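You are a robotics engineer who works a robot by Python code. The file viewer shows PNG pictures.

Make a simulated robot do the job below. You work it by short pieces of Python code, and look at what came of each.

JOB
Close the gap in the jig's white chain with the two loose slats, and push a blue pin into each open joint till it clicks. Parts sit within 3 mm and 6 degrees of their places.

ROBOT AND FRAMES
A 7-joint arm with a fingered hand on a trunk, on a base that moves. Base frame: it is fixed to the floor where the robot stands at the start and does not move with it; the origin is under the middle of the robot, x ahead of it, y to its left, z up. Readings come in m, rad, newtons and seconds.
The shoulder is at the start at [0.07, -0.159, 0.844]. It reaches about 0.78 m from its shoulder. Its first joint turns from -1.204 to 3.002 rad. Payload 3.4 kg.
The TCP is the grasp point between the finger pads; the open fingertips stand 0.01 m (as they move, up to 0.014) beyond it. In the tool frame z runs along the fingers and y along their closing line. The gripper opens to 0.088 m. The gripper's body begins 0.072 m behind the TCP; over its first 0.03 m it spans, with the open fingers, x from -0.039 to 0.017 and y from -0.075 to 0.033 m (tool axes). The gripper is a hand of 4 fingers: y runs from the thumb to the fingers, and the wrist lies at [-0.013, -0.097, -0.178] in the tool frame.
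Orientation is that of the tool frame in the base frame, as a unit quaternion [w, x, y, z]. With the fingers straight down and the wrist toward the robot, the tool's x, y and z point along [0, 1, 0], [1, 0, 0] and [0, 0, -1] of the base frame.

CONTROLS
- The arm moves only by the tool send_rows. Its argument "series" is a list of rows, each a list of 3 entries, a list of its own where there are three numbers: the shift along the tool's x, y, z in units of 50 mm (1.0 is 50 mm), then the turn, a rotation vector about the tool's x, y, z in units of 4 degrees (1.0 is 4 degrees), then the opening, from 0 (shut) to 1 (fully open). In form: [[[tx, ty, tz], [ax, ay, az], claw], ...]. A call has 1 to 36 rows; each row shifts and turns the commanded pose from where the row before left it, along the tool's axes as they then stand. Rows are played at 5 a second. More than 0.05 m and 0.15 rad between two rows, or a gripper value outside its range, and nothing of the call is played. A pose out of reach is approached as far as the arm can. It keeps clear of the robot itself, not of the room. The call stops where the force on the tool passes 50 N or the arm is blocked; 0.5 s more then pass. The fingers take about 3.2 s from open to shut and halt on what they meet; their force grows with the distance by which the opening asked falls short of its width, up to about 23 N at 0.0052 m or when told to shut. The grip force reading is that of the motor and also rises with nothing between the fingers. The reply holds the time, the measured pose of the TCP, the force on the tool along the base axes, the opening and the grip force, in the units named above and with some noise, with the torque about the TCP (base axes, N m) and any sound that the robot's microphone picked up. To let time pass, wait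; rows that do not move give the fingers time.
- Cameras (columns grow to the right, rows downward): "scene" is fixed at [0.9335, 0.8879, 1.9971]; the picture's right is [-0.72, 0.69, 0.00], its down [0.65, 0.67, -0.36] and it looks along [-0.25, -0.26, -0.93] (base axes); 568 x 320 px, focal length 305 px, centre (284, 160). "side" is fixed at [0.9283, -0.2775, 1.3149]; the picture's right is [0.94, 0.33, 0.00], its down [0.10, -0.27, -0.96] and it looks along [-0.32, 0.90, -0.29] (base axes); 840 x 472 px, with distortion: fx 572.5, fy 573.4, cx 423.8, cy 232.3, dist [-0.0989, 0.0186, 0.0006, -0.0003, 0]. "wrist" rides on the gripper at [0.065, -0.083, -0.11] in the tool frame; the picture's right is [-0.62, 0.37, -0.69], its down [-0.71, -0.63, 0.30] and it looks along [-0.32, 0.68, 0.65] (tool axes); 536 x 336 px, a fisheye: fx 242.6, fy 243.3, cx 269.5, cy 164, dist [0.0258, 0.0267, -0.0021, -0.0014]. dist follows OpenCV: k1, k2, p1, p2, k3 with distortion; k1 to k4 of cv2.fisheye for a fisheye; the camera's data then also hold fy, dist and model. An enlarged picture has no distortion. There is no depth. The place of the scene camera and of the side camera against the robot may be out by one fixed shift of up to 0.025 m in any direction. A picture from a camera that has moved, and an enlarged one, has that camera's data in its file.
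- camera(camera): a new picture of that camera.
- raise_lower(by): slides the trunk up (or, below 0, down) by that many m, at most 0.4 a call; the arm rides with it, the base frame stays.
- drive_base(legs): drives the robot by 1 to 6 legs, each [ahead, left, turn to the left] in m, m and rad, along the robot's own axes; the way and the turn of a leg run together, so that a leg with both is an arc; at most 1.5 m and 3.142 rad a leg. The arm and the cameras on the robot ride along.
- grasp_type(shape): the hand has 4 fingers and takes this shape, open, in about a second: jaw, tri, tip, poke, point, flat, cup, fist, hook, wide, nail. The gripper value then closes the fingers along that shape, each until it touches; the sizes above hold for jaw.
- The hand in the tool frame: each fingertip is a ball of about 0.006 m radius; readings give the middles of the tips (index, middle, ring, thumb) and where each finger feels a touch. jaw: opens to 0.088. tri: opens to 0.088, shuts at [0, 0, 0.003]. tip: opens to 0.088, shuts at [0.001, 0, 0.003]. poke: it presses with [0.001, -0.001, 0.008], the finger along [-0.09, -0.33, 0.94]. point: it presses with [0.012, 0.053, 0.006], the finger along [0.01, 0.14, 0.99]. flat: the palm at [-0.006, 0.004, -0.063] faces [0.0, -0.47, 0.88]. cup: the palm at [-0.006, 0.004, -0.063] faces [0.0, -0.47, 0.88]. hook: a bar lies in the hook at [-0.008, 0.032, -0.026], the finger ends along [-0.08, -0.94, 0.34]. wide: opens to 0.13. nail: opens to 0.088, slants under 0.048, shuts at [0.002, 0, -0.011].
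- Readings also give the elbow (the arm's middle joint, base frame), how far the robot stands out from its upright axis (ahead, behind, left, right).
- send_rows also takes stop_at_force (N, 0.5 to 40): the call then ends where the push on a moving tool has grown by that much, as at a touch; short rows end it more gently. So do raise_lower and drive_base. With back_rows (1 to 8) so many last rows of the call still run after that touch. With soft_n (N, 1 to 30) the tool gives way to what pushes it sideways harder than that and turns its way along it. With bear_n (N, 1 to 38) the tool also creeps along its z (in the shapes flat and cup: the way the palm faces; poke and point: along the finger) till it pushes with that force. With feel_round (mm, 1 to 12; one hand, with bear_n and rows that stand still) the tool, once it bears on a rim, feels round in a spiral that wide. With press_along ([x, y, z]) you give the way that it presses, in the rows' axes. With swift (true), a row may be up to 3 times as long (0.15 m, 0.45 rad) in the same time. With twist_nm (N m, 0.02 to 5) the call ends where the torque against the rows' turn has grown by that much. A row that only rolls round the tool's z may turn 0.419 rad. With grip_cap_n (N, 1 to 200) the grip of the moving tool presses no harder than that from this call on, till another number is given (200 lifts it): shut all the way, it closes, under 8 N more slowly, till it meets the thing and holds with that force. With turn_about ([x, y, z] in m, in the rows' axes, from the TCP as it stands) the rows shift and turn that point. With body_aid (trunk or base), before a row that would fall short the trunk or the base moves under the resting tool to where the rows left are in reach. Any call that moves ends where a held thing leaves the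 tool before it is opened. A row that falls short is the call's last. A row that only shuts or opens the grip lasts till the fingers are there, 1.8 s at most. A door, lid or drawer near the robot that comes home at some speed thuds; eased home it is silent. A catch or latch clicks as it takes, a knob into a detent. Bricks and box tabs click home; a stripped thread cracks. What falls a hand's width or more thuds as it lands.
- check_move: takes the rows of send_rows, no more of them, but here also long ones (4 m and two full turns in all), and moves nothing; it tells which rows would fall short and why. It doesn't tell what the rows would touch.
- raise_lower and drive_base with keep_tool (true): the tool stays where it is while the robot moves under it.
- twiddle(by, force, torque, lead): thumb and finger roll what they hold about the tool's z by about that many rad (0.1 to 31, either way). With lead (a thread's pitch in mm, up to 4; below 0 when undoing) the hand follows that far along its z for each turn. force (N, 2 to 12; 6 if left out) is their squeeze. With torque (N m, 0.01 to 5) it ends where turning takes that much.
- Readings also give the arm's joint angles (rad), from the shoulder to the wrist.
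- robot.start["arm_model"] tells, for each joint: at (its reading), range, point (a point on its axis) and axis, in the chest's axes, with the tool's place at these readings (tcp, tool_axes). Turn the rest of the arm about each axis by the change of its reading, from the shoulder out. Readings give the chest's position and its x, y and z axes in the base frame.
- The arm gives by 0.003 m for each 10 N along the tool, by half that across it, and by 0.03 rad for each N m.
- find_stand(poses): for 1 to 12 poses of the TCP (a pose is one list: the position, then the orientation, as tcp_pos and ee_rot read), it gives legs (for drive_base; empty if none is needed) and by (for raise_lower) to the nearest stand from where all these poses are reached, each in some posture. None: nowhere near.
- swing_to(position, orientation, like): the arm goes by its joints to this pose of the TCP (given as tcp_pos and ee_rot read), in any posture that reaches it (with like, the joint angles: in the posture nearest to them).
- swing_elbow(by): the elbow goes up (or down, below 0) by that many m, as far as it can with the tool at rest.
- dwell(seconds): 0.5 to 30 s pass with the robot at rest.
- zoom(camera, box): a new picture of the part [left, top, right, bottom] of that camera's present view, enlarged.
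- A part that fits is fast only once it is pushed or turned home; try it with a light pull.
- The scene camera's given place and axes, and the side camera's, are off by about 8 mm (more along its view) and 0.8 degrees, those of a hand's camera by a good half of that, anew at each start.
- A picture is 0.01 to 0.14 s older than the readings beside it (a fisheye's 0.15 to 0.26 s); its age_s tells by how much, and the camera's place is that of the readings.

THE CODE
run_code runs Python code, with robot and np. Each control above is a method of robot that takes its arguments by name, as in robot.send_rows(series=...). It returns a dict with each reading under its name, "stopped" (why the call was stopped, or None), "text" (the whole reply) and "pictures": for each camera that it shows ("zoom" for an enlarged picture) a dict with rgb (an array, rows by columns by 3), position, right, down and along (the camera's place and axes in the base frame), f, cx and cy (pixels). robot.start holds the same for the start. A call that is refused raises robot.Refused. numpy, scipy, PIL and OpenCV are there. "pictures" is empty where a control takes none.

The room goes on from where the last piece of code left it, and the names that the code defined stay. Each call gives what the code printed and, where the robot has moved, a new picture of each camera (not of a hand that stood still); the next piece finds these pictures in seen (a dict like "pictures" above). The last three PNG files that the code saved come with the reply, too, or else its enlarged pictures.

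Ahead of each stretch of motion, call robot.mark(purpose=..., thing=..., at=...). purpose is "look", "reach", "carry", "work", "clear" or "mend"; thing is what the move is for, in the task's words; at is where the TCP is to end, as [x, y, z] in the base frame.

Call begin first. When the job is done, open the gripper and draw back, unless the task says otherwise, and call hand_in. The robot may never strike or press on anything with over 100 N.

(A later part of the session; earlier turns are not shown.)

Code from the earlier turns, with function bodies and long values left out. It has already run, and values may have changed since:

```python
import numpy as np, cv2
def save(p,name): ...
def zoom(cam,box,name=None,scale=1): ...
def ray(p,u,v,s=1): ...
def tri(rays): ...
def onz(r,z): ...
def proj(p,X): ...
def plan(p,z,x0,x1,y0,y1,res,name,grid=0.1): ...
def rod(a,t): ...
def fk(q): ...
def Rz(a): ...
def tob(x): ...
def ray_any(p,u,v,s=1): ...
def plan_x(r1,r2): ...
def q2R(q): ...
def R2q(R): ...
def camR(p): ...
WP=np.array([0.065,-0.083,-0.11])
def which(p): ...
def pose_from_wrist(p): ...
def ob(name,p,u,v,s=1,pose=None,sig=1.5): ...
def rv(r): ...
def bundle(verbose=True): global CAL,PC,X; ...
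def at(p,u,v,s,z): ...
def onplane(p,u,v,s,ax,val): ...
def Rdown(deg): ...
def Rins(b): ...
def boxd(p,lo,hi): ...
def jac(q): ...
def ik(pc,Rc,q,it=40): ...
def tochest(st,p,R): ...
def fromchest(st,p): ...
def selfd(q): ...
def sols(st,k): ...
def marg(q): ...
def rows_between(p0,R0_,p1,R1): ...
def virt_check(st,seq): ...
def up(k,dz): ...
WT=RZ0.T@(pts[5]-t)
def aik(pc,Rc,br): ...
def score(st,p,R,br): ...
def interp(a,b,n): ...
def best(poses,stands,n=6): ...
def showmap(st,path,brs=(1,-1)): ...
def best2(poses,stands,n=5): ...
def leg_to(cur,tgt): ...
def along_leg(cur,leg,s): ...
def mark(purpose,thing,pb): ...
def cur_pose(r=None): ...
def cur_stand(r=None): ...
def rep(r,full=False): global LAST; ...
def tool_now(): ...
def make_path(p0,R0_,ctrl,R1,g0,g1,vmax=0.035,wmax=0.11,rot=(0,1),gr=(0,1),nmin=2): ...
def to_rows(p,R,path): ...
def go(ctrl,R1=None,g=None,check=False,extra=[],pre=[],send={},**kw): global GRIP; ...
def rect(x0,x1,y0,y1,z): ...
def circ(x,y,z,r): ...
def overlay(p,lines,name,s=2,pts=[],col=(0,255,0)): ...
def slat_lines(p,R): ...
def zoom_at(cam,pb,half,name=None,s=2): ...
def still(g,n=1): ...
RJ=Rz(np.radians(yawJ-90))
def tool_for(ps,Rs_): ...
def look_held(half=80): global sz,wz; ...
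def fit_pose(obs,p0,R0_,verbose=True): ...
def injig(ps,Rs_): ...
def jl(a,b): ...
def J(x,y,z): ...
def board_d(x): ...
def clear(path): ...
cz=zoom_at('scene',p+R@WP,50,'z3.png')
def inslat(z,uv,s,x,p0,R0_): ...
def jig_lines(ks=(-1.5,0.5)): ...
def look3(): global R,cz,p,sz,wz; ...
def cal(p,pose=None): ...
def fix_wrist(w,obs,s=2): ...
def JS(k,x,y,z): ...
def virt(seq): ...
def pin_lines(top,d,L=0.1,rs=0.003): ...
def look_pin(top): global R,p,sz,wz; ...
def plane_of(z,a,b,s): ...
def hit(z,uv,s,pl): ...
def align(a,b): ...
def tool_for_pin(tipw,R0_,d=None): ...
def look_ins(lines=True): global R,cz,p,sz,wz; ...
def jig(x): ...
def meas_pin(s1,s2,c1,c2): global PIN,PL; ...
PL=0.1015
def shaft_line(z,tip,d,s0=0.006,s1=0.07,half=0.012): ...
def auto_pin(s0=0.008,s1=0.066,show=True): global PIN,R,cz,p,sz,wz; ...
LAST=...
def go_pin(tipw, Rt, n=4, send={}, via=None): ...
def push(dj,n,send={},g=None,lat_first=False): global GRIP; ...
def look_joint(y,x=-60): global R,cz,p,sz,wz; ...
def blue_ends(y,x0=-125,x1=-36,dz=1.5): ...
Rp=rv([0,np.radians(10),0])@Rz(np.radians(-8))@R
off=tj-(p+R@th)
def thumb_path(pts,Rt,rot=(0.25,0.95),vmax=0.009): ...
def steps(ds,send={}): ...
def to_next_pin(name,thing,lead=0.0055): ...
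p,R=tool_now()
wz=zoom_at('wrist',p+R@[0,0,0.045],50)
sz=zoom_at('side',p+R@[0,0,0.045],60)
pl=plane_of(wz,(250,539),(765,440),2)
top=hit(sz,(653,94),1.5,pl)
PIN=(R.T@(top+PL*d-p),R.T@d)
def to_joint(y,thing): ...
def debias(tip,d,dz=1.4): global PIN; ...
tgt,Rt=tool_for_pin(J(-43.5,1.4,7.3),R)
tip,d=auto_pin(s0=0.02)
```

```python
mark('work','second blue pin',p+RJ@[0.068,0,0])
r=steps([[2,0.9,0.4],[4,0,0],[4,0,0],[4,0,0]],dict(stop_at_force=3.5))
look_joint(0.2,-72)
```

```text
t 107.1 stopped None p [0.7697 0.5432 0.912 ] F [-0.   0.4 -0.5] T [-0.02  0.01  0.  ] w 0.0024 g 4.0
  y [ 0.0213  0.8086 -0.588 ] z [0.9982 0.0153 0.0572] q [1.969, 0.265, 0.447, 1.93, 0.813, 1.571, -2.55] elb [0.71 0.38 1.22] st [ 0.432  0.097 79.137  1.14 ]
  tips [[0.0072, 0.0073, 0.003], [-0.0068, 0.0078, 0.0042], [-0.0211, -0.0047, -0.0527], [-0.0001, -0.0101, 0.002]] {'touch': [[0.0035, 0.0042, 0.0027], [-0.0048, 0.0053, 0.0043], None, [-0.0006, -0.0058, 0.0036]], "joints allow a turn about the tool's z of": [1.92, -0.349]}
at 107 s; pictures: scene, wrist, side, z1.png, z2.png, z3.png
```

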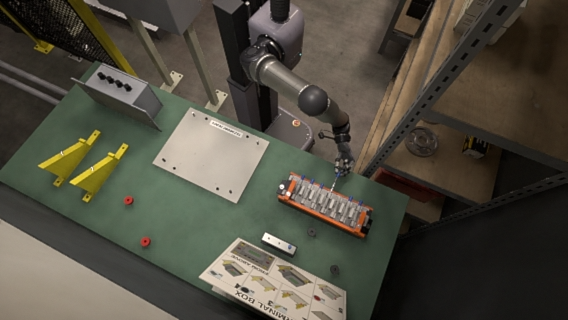

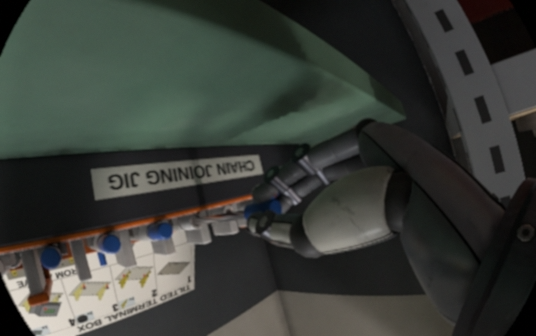

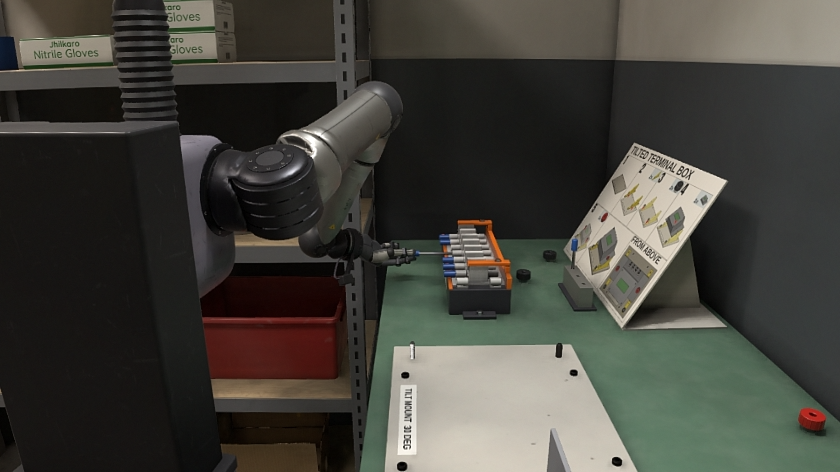

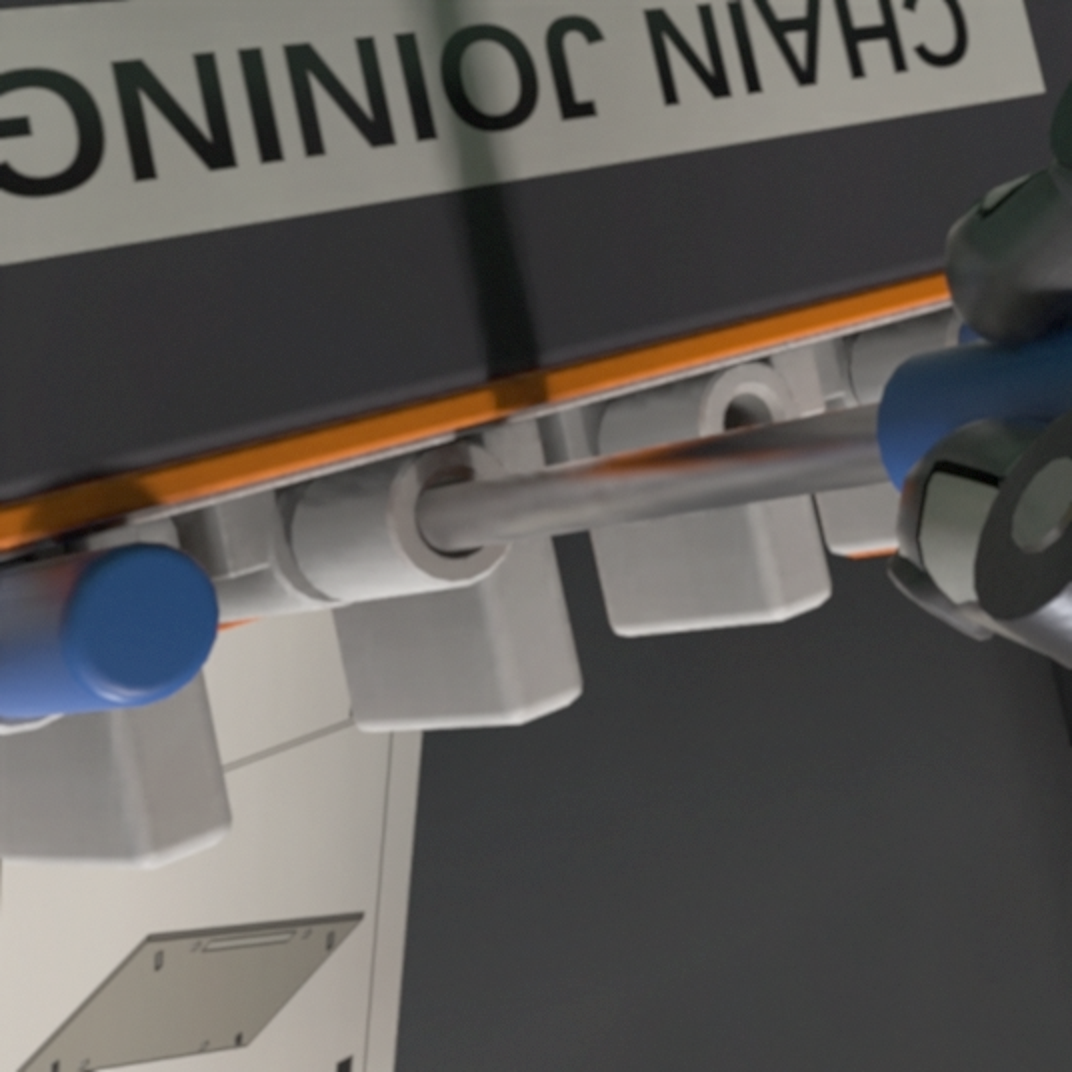

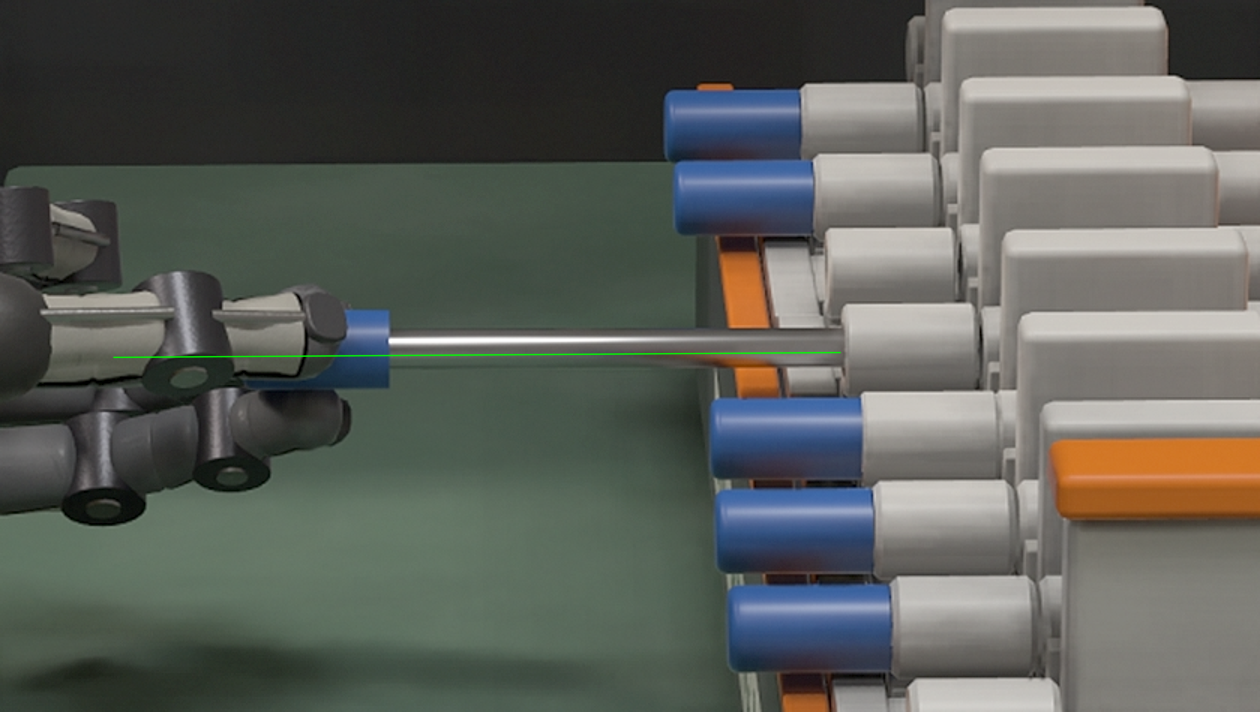

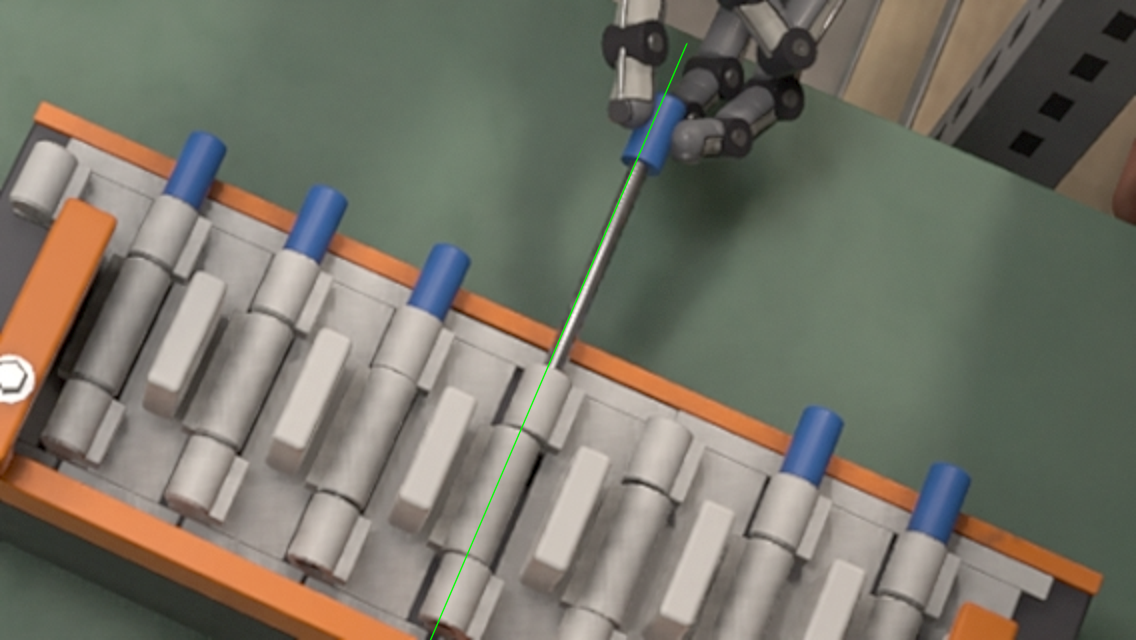

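```python
look_joint(0.0)
print(blue_ends(0.0,x0=-140),jig(p))
```

```text
(np.float64(-115.9), np.float64(-108.4)) [-124.3028   -0.8212    7.2447]
at 107 s; pictures: z1.png, z2.png, z3.png
```

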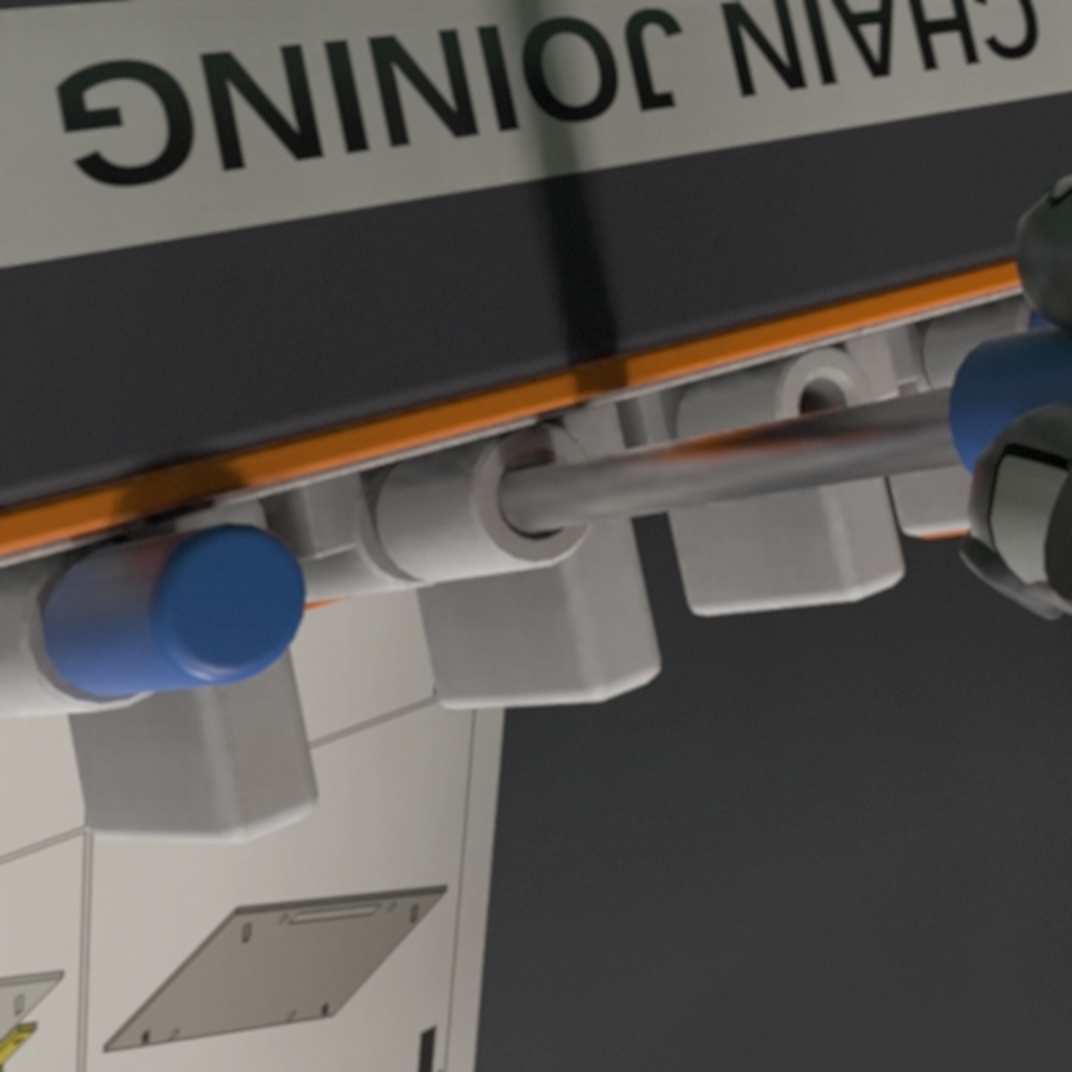

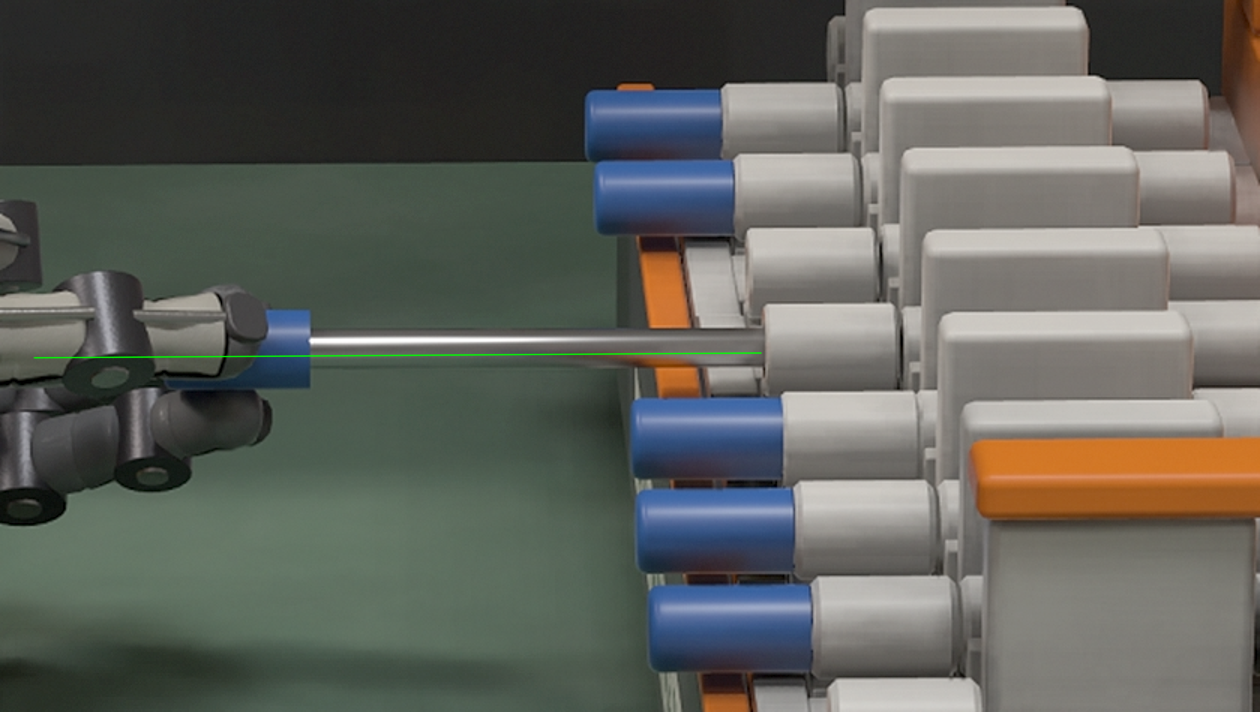

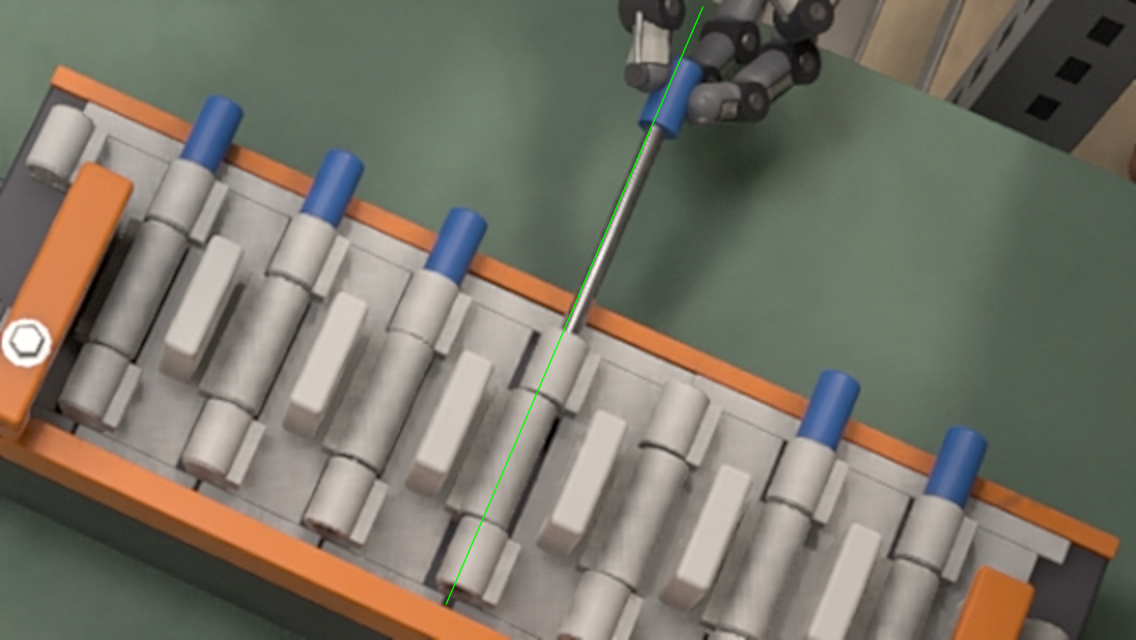

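```python
p,R=tool_now()
mark('work','second blue pin',p+RJ@np.array([0.050,-0.0011,-0.0005]))
r=steps([[3,-0.5,-0.25],[3,-0.4,-0.25],[3,-0.2,0],[3,0,0],[3,0,0]]+[[3.5,0,0]]*10,dict(stop_at_force=5))
look_joint(0.0)
print(blue_ends(0.0,x0=-140),jig(p))
```

```text
t 110.1 stopped stopped in row 12: the force on the tool changed by as much as was asked; the commanded pose now lies on the row's line, as far along as the tool got p [0.801  0.5418 0.9116] F [-0.5  0.2 -1.1] T [ 0.01  0.03 -0.02] w 0.0024 g 5.7
  y [ 0.0221  0.8084 -0.5883] z [0.9981 0.0162 0.0598] q [1.993, 0.326, 0.386, 1.934, 0.75, 1.517, -2.559] elb [0.73 0.37 1.22] st [ 0.432  0.097 79.023  1.136]
  tips [[0.0072, 0.0073, 0.003], [-0.0068, 0.0078, 0.0042], [-0.0212, -0.0027, -0.0552], [0.0004, -0.0081, 0.0026]] {'touch': [[0.0043, 0.0039, 0.003], [-0.0045, 0.005, 0.0046], None, [0.0003, -0.005, 0.0032]], "joints allow a turn about the tool's z of": [4.538, -0.349], 'stopped in row 12': "the force on the tool changed by as much as was asked; the commanded pose now lies on the row's line, as far along as the tool got"}
(np.float64(-84.3), np.float64(-77.6)) [-93.2885  -0.8806   5.4475]
at 110 s; pictures: scene, wrist, side, z1.png, z2.png, z3.png
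```

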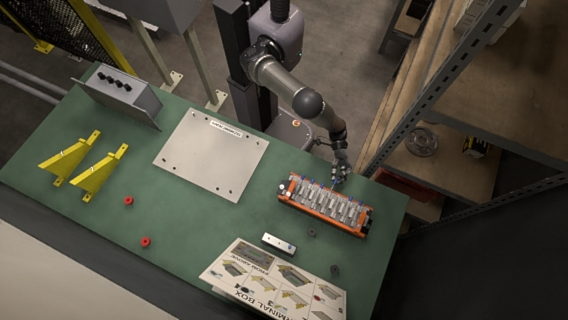

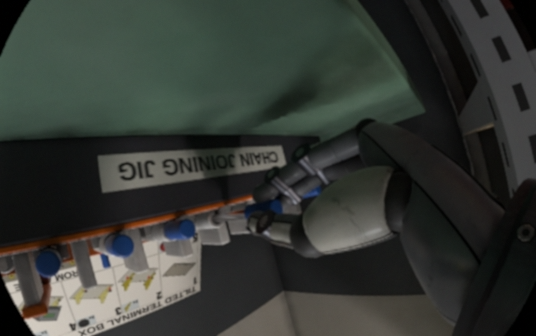

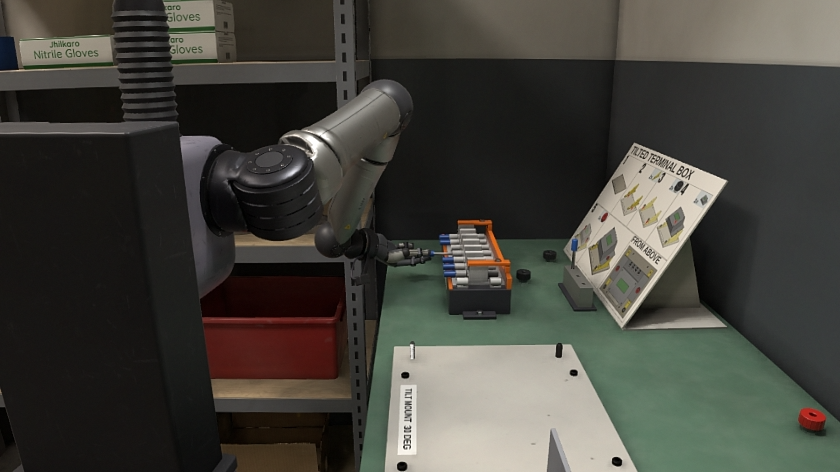

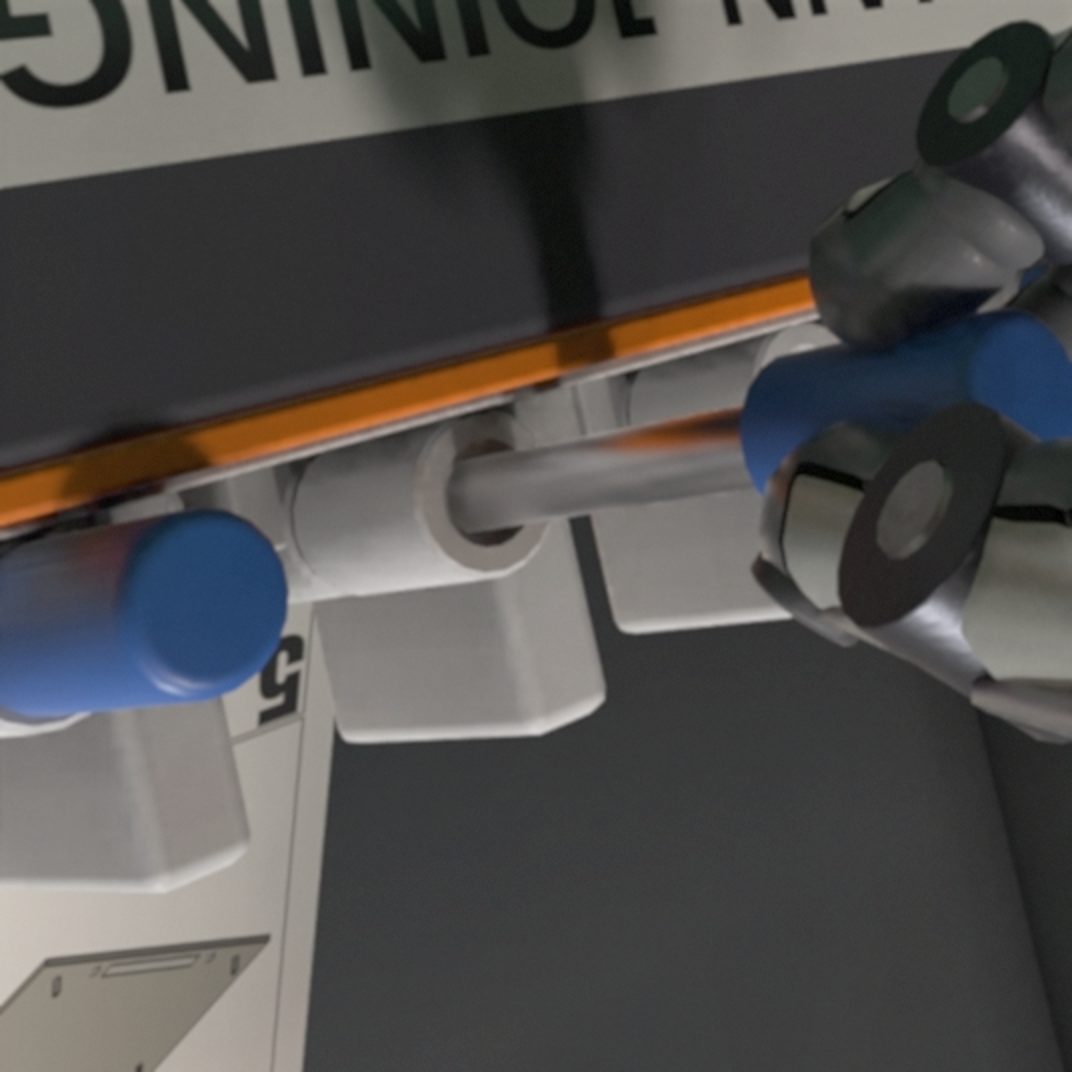

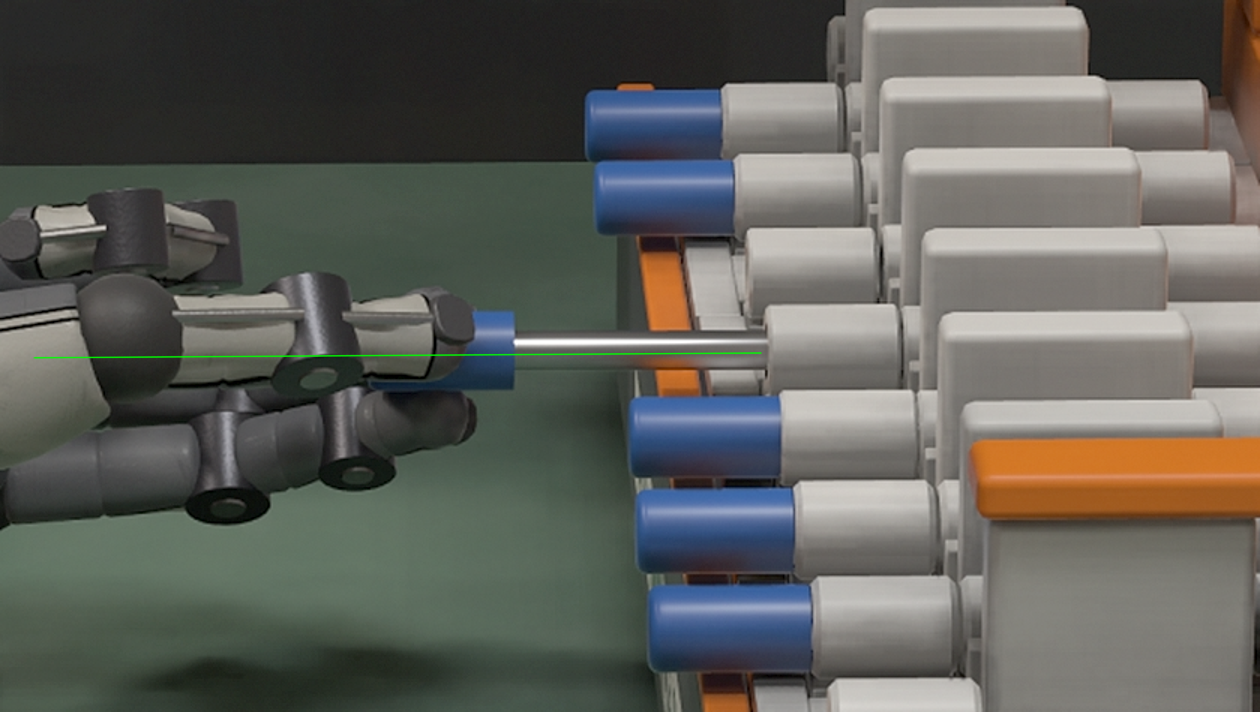

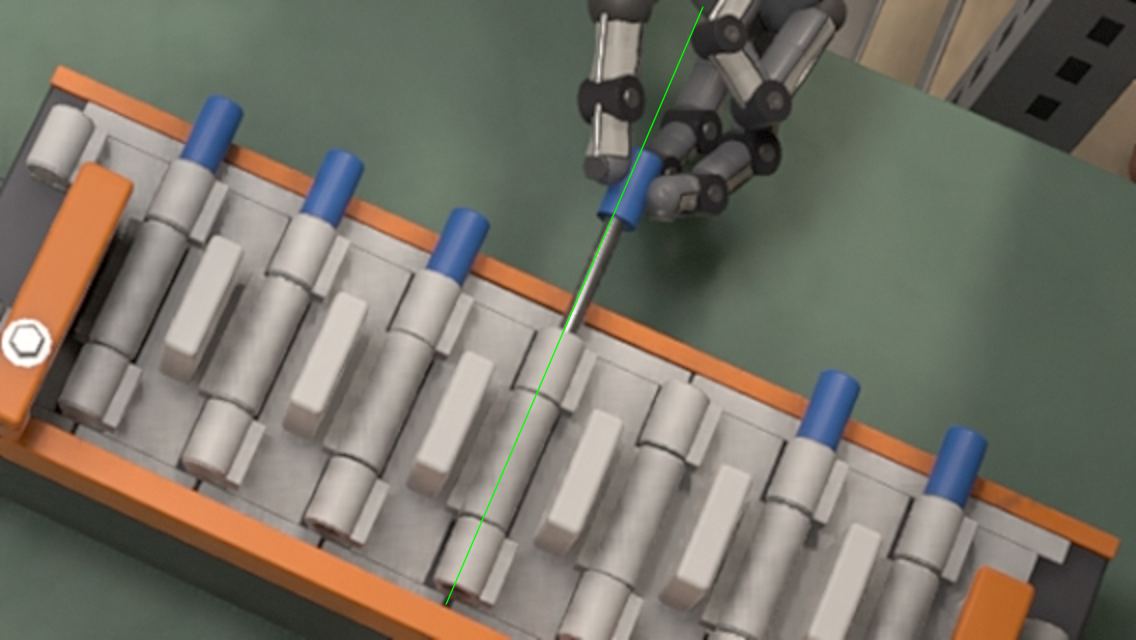

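```python
p,R=tool_now()
mark('work','second blue pin',p)
rep(robot.send_rows(series=still(0.25,1)));GRIP=0.25
look_joint(0.0)
print(blue_ends(0.0,x0=-140),jig(p))
th=np.array(LAST['fingertips'][3]);t0=p+R@th;print(jig(t0),th, off)
```

```text
t 111.4 stopped None p [0.8012 0.5419 0.9116] F [-1.  -0.1 -0.4] T [ 0.02 -0.01 -0.01] w 0.023 g 0.1
  y [ 0.0221  0.8084 -0.5883] z [0.9981 0.0162 0.0598] q [1.993, 0.326, 0.386, 1.934, 0.75, 1.517, -2.559] elb [0.73 0.37 1.22] st [ 0.432  0.097 79.137  1.136]
  tips [[0.0071, 0.0162, 0.0031], [-0.0069, 0.0172, 0.0031], [-0.0209, -0.0056, -0.0467], [0.0003, -0.0177, 0.0021]] {'mean force': [-0.59, -0.15, -0.04], "joints allow a turn about the tool's z of": [4.538, -0.349]}
(np.float64(-85.8), np.float64(-77.7)) [-93.0281  -0.7607   5.3945]
[-91.218  -15.1814  15.7171] [ 0.0003 -0.0177  0.0021] [0.     0.0011 0.0014]
at 111 s; pictures: scene, wrist, side, z1.png, z2.png, z3.png
```

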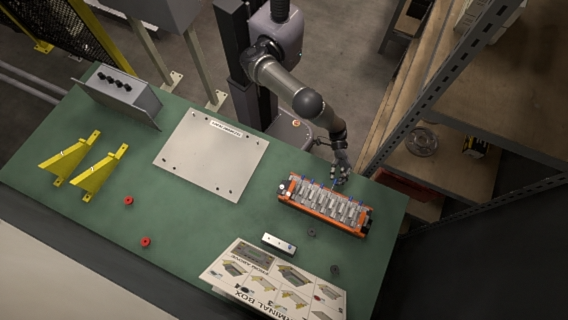

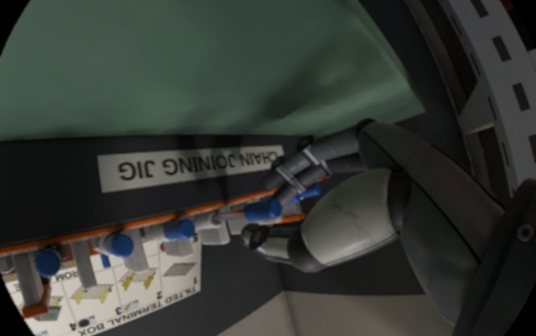

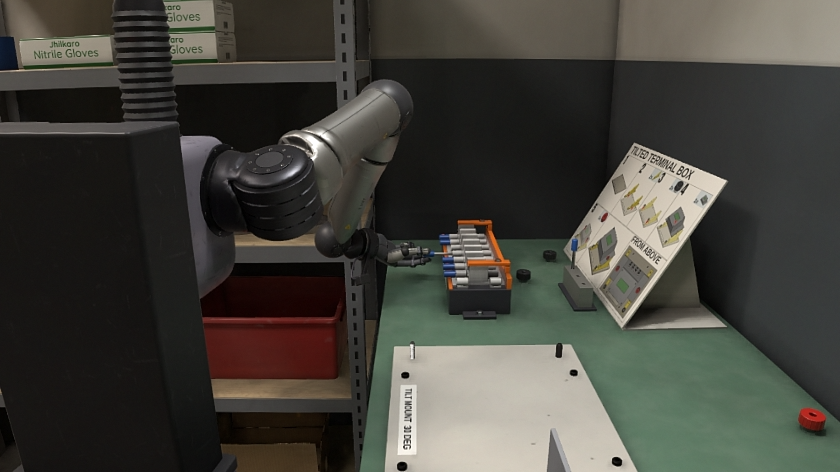

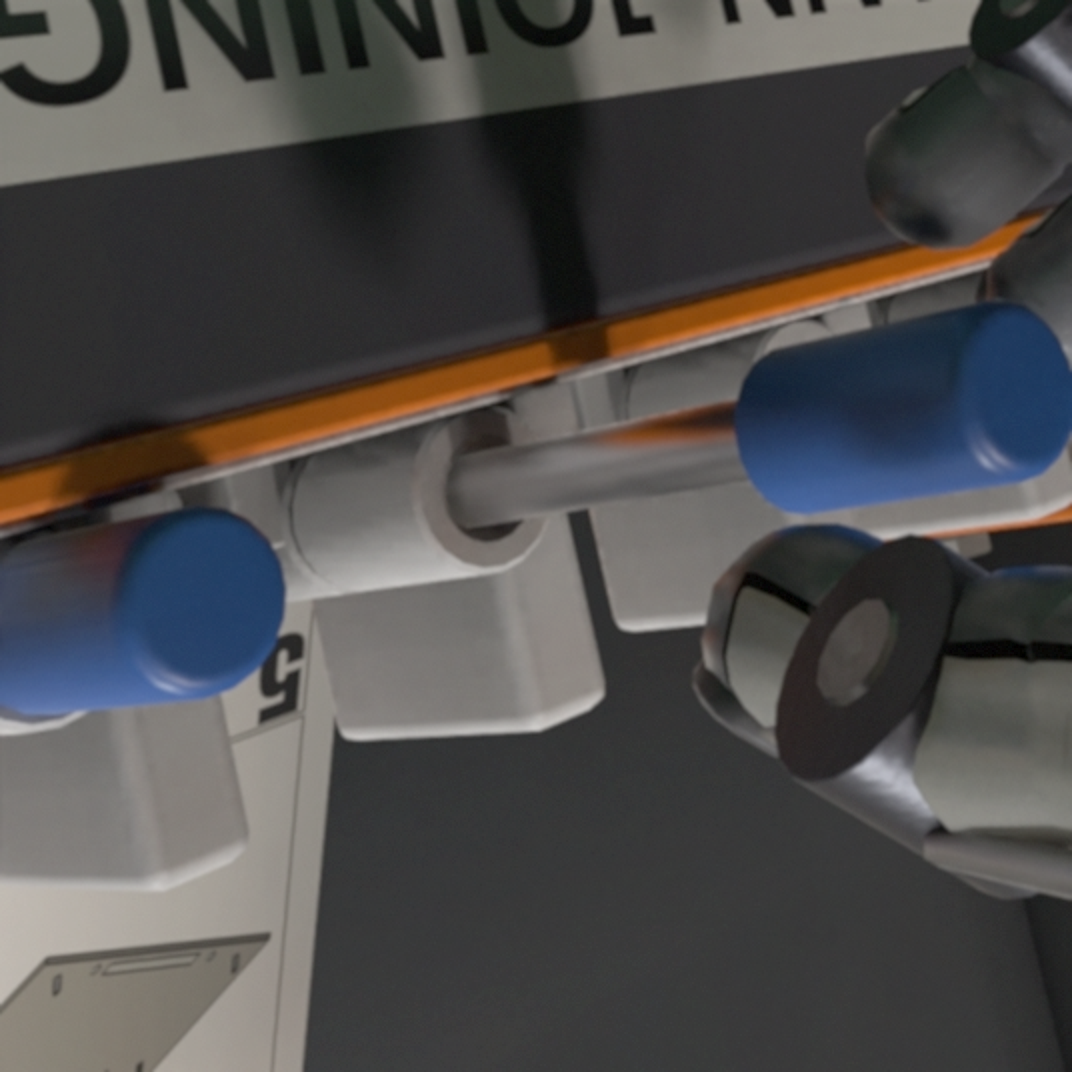

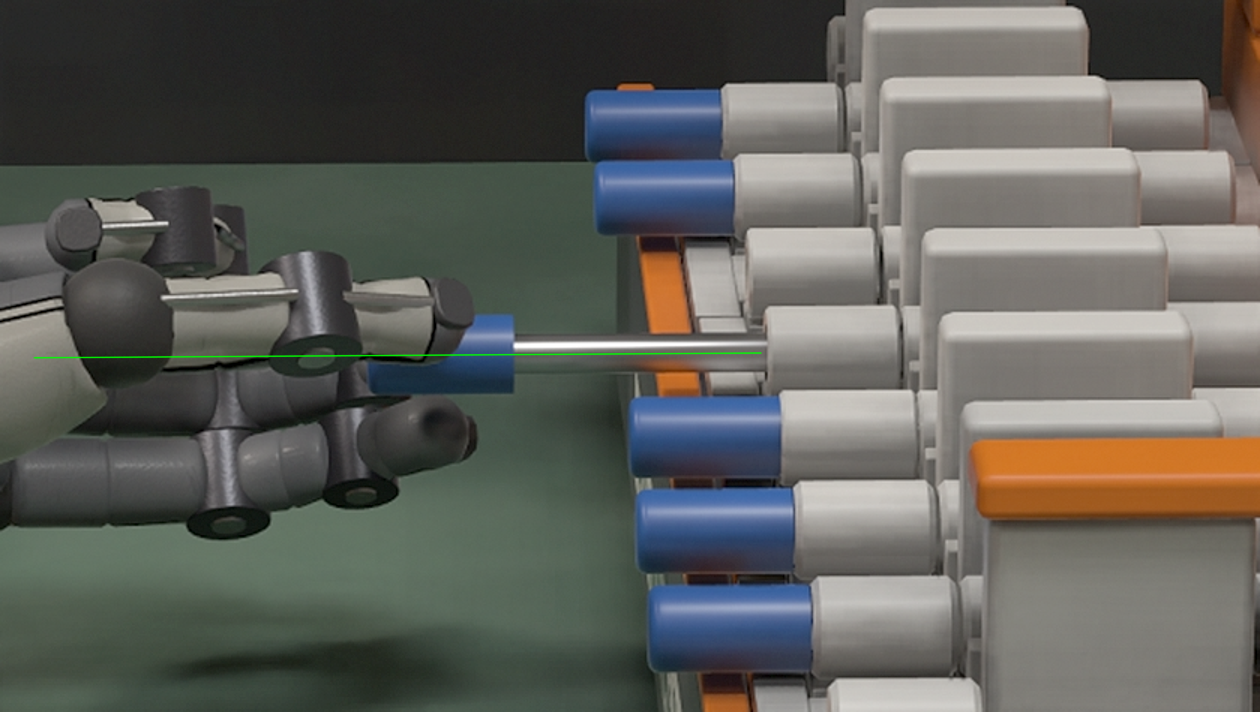

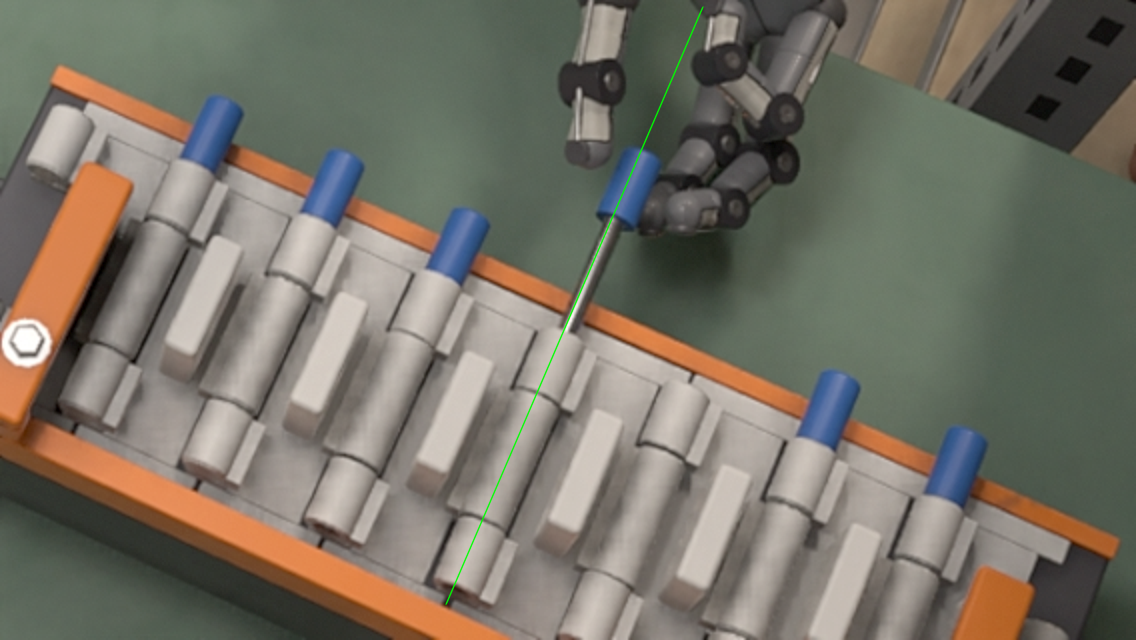

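```python
for z,s in((sz,1.5),(cz,2)):
    print(proj(cal(z),np.array([t0,t0+off]))*s)
def ring(c,z,r=0.006):
    a=np.linspace(0,2*np.pi,40);zz=cal(z);
    ri=tob(zz['right']) if False else None
    return None
xend=-100.0
rows,path=thumb_path([t0+RJ@np.array([-0.021,0,0]),J(xend-13.5,0.5,7.4)-off,J(xend-10,0.5,7.4)-off],Rp)
print(len(rows));print(np.array([jig(a+off) for a,RR,g in path]).round(1))
print(robot.check_move(series=rows)['text'].split('\n')[0])
tips=np.array(LAST['fingertips'])
for k in (0,1): print(k,np.array([jig(a+off+RR@(tips[k]-th)) for a,RR,g in path]).round(1).tolist())
```

```text
[[424.6852 334.8771]
 [424.4982 323.8154]]
[[584.2525 149.2283]
 [588.6214 149.3606]]
7
[[ -94.   -14.    17. ]
 [ -99.4  -13.7   16.8]
 [-107.1  -12.3   15.9]
 [-111.6   -9.6   14.1]
 [-113.    -5.1   11.1]
 [-112.2   -0.7    8.2]
 [-110.     0.5    7.4]]
every row is in reach
0 [[-92.0, 9.4, -8.4], [-97.4, 9.7, -8.6], [-106.0, 11.1, -9.7], [-112.0, 13.6, -11.5], [-114.8, 18.1, -14.6], [-114.7, 22.4, -17.4], [-112.5, 23.6, -18.2]]
1 [[-92.8, 18.4, 2.3], [-98.2, 18.7, 2.1], [-106.3, 20.1, 1.0], [-111.6, 22.7, -0.9], [-113.6, 27.2, -4.0], [-113.2, 31.6, -6.9], [-111.0, 32.8, -7.7]]
at 111 s; pictures: scene, wrist, side
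```

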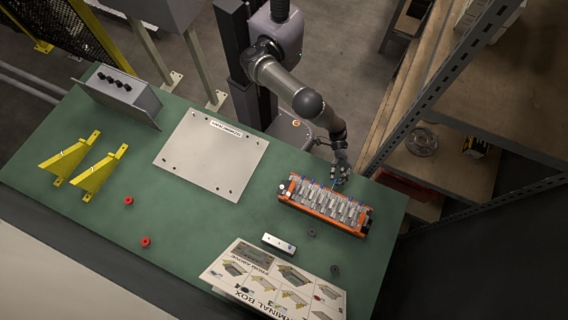

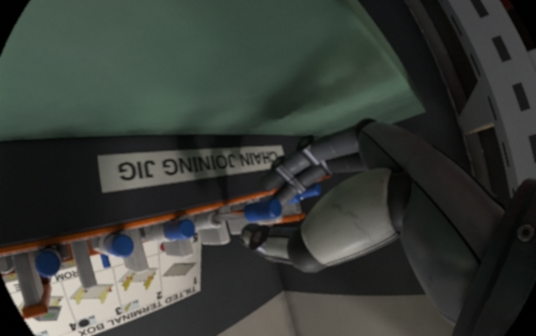

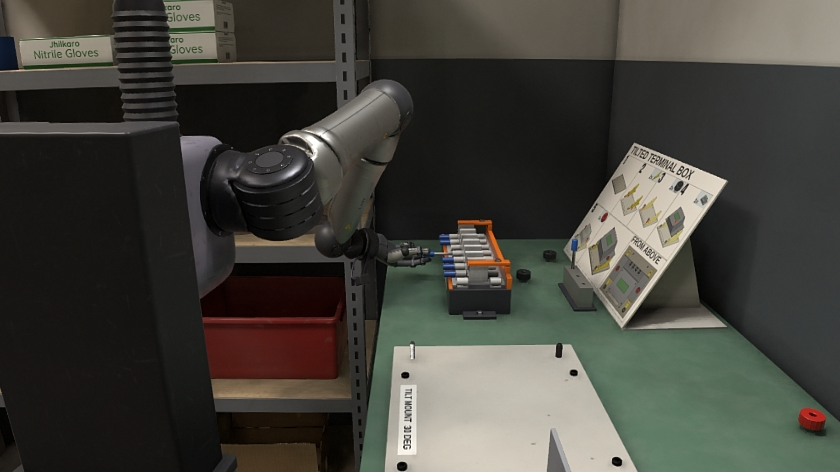

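```python
mark('reach','second blue pin',path[-1][0]-Rp@th)
rep(robot.send_rows(series=rows))
look_joint(0.0)
print(blue_ends(0.0,x0=-140),jig(p+R@th+off))
```

```text
t 113.3 stopped None p [0.7802 0.5556 0.9023] F [ 0.3 -0.7 -1. ] T [-0.02  0.02 -0.01] w 0.023 g 0.1
  y [-0.0763  0.8013 -0.5934] z [ 0.9902 -0.0089 -0.1393] q [2.019, 0.372, 0.48, 1.901, 0.846, 1.382, -2.597] elb [0.74 0.37 1.23] st [ 0.432  0.097 79.137  1.136]
  tips [[0.0071, 0.0162, 0.0031], [-0.0069, 0.0172, 0.0031], [-0.0205, -0.0062, -0.0456], [0.0003, -0.0177, 0.0021]] {"joints allow a turn about the tool's z of": [4.538, -0.349]}
(np.float64(-99.7), np.float64(-77.7)) [-111.4351   -0.0113    7.922 ]
at 113 s; pictures: scene, wrist, side, z1.png, z2.png, z3.png
```

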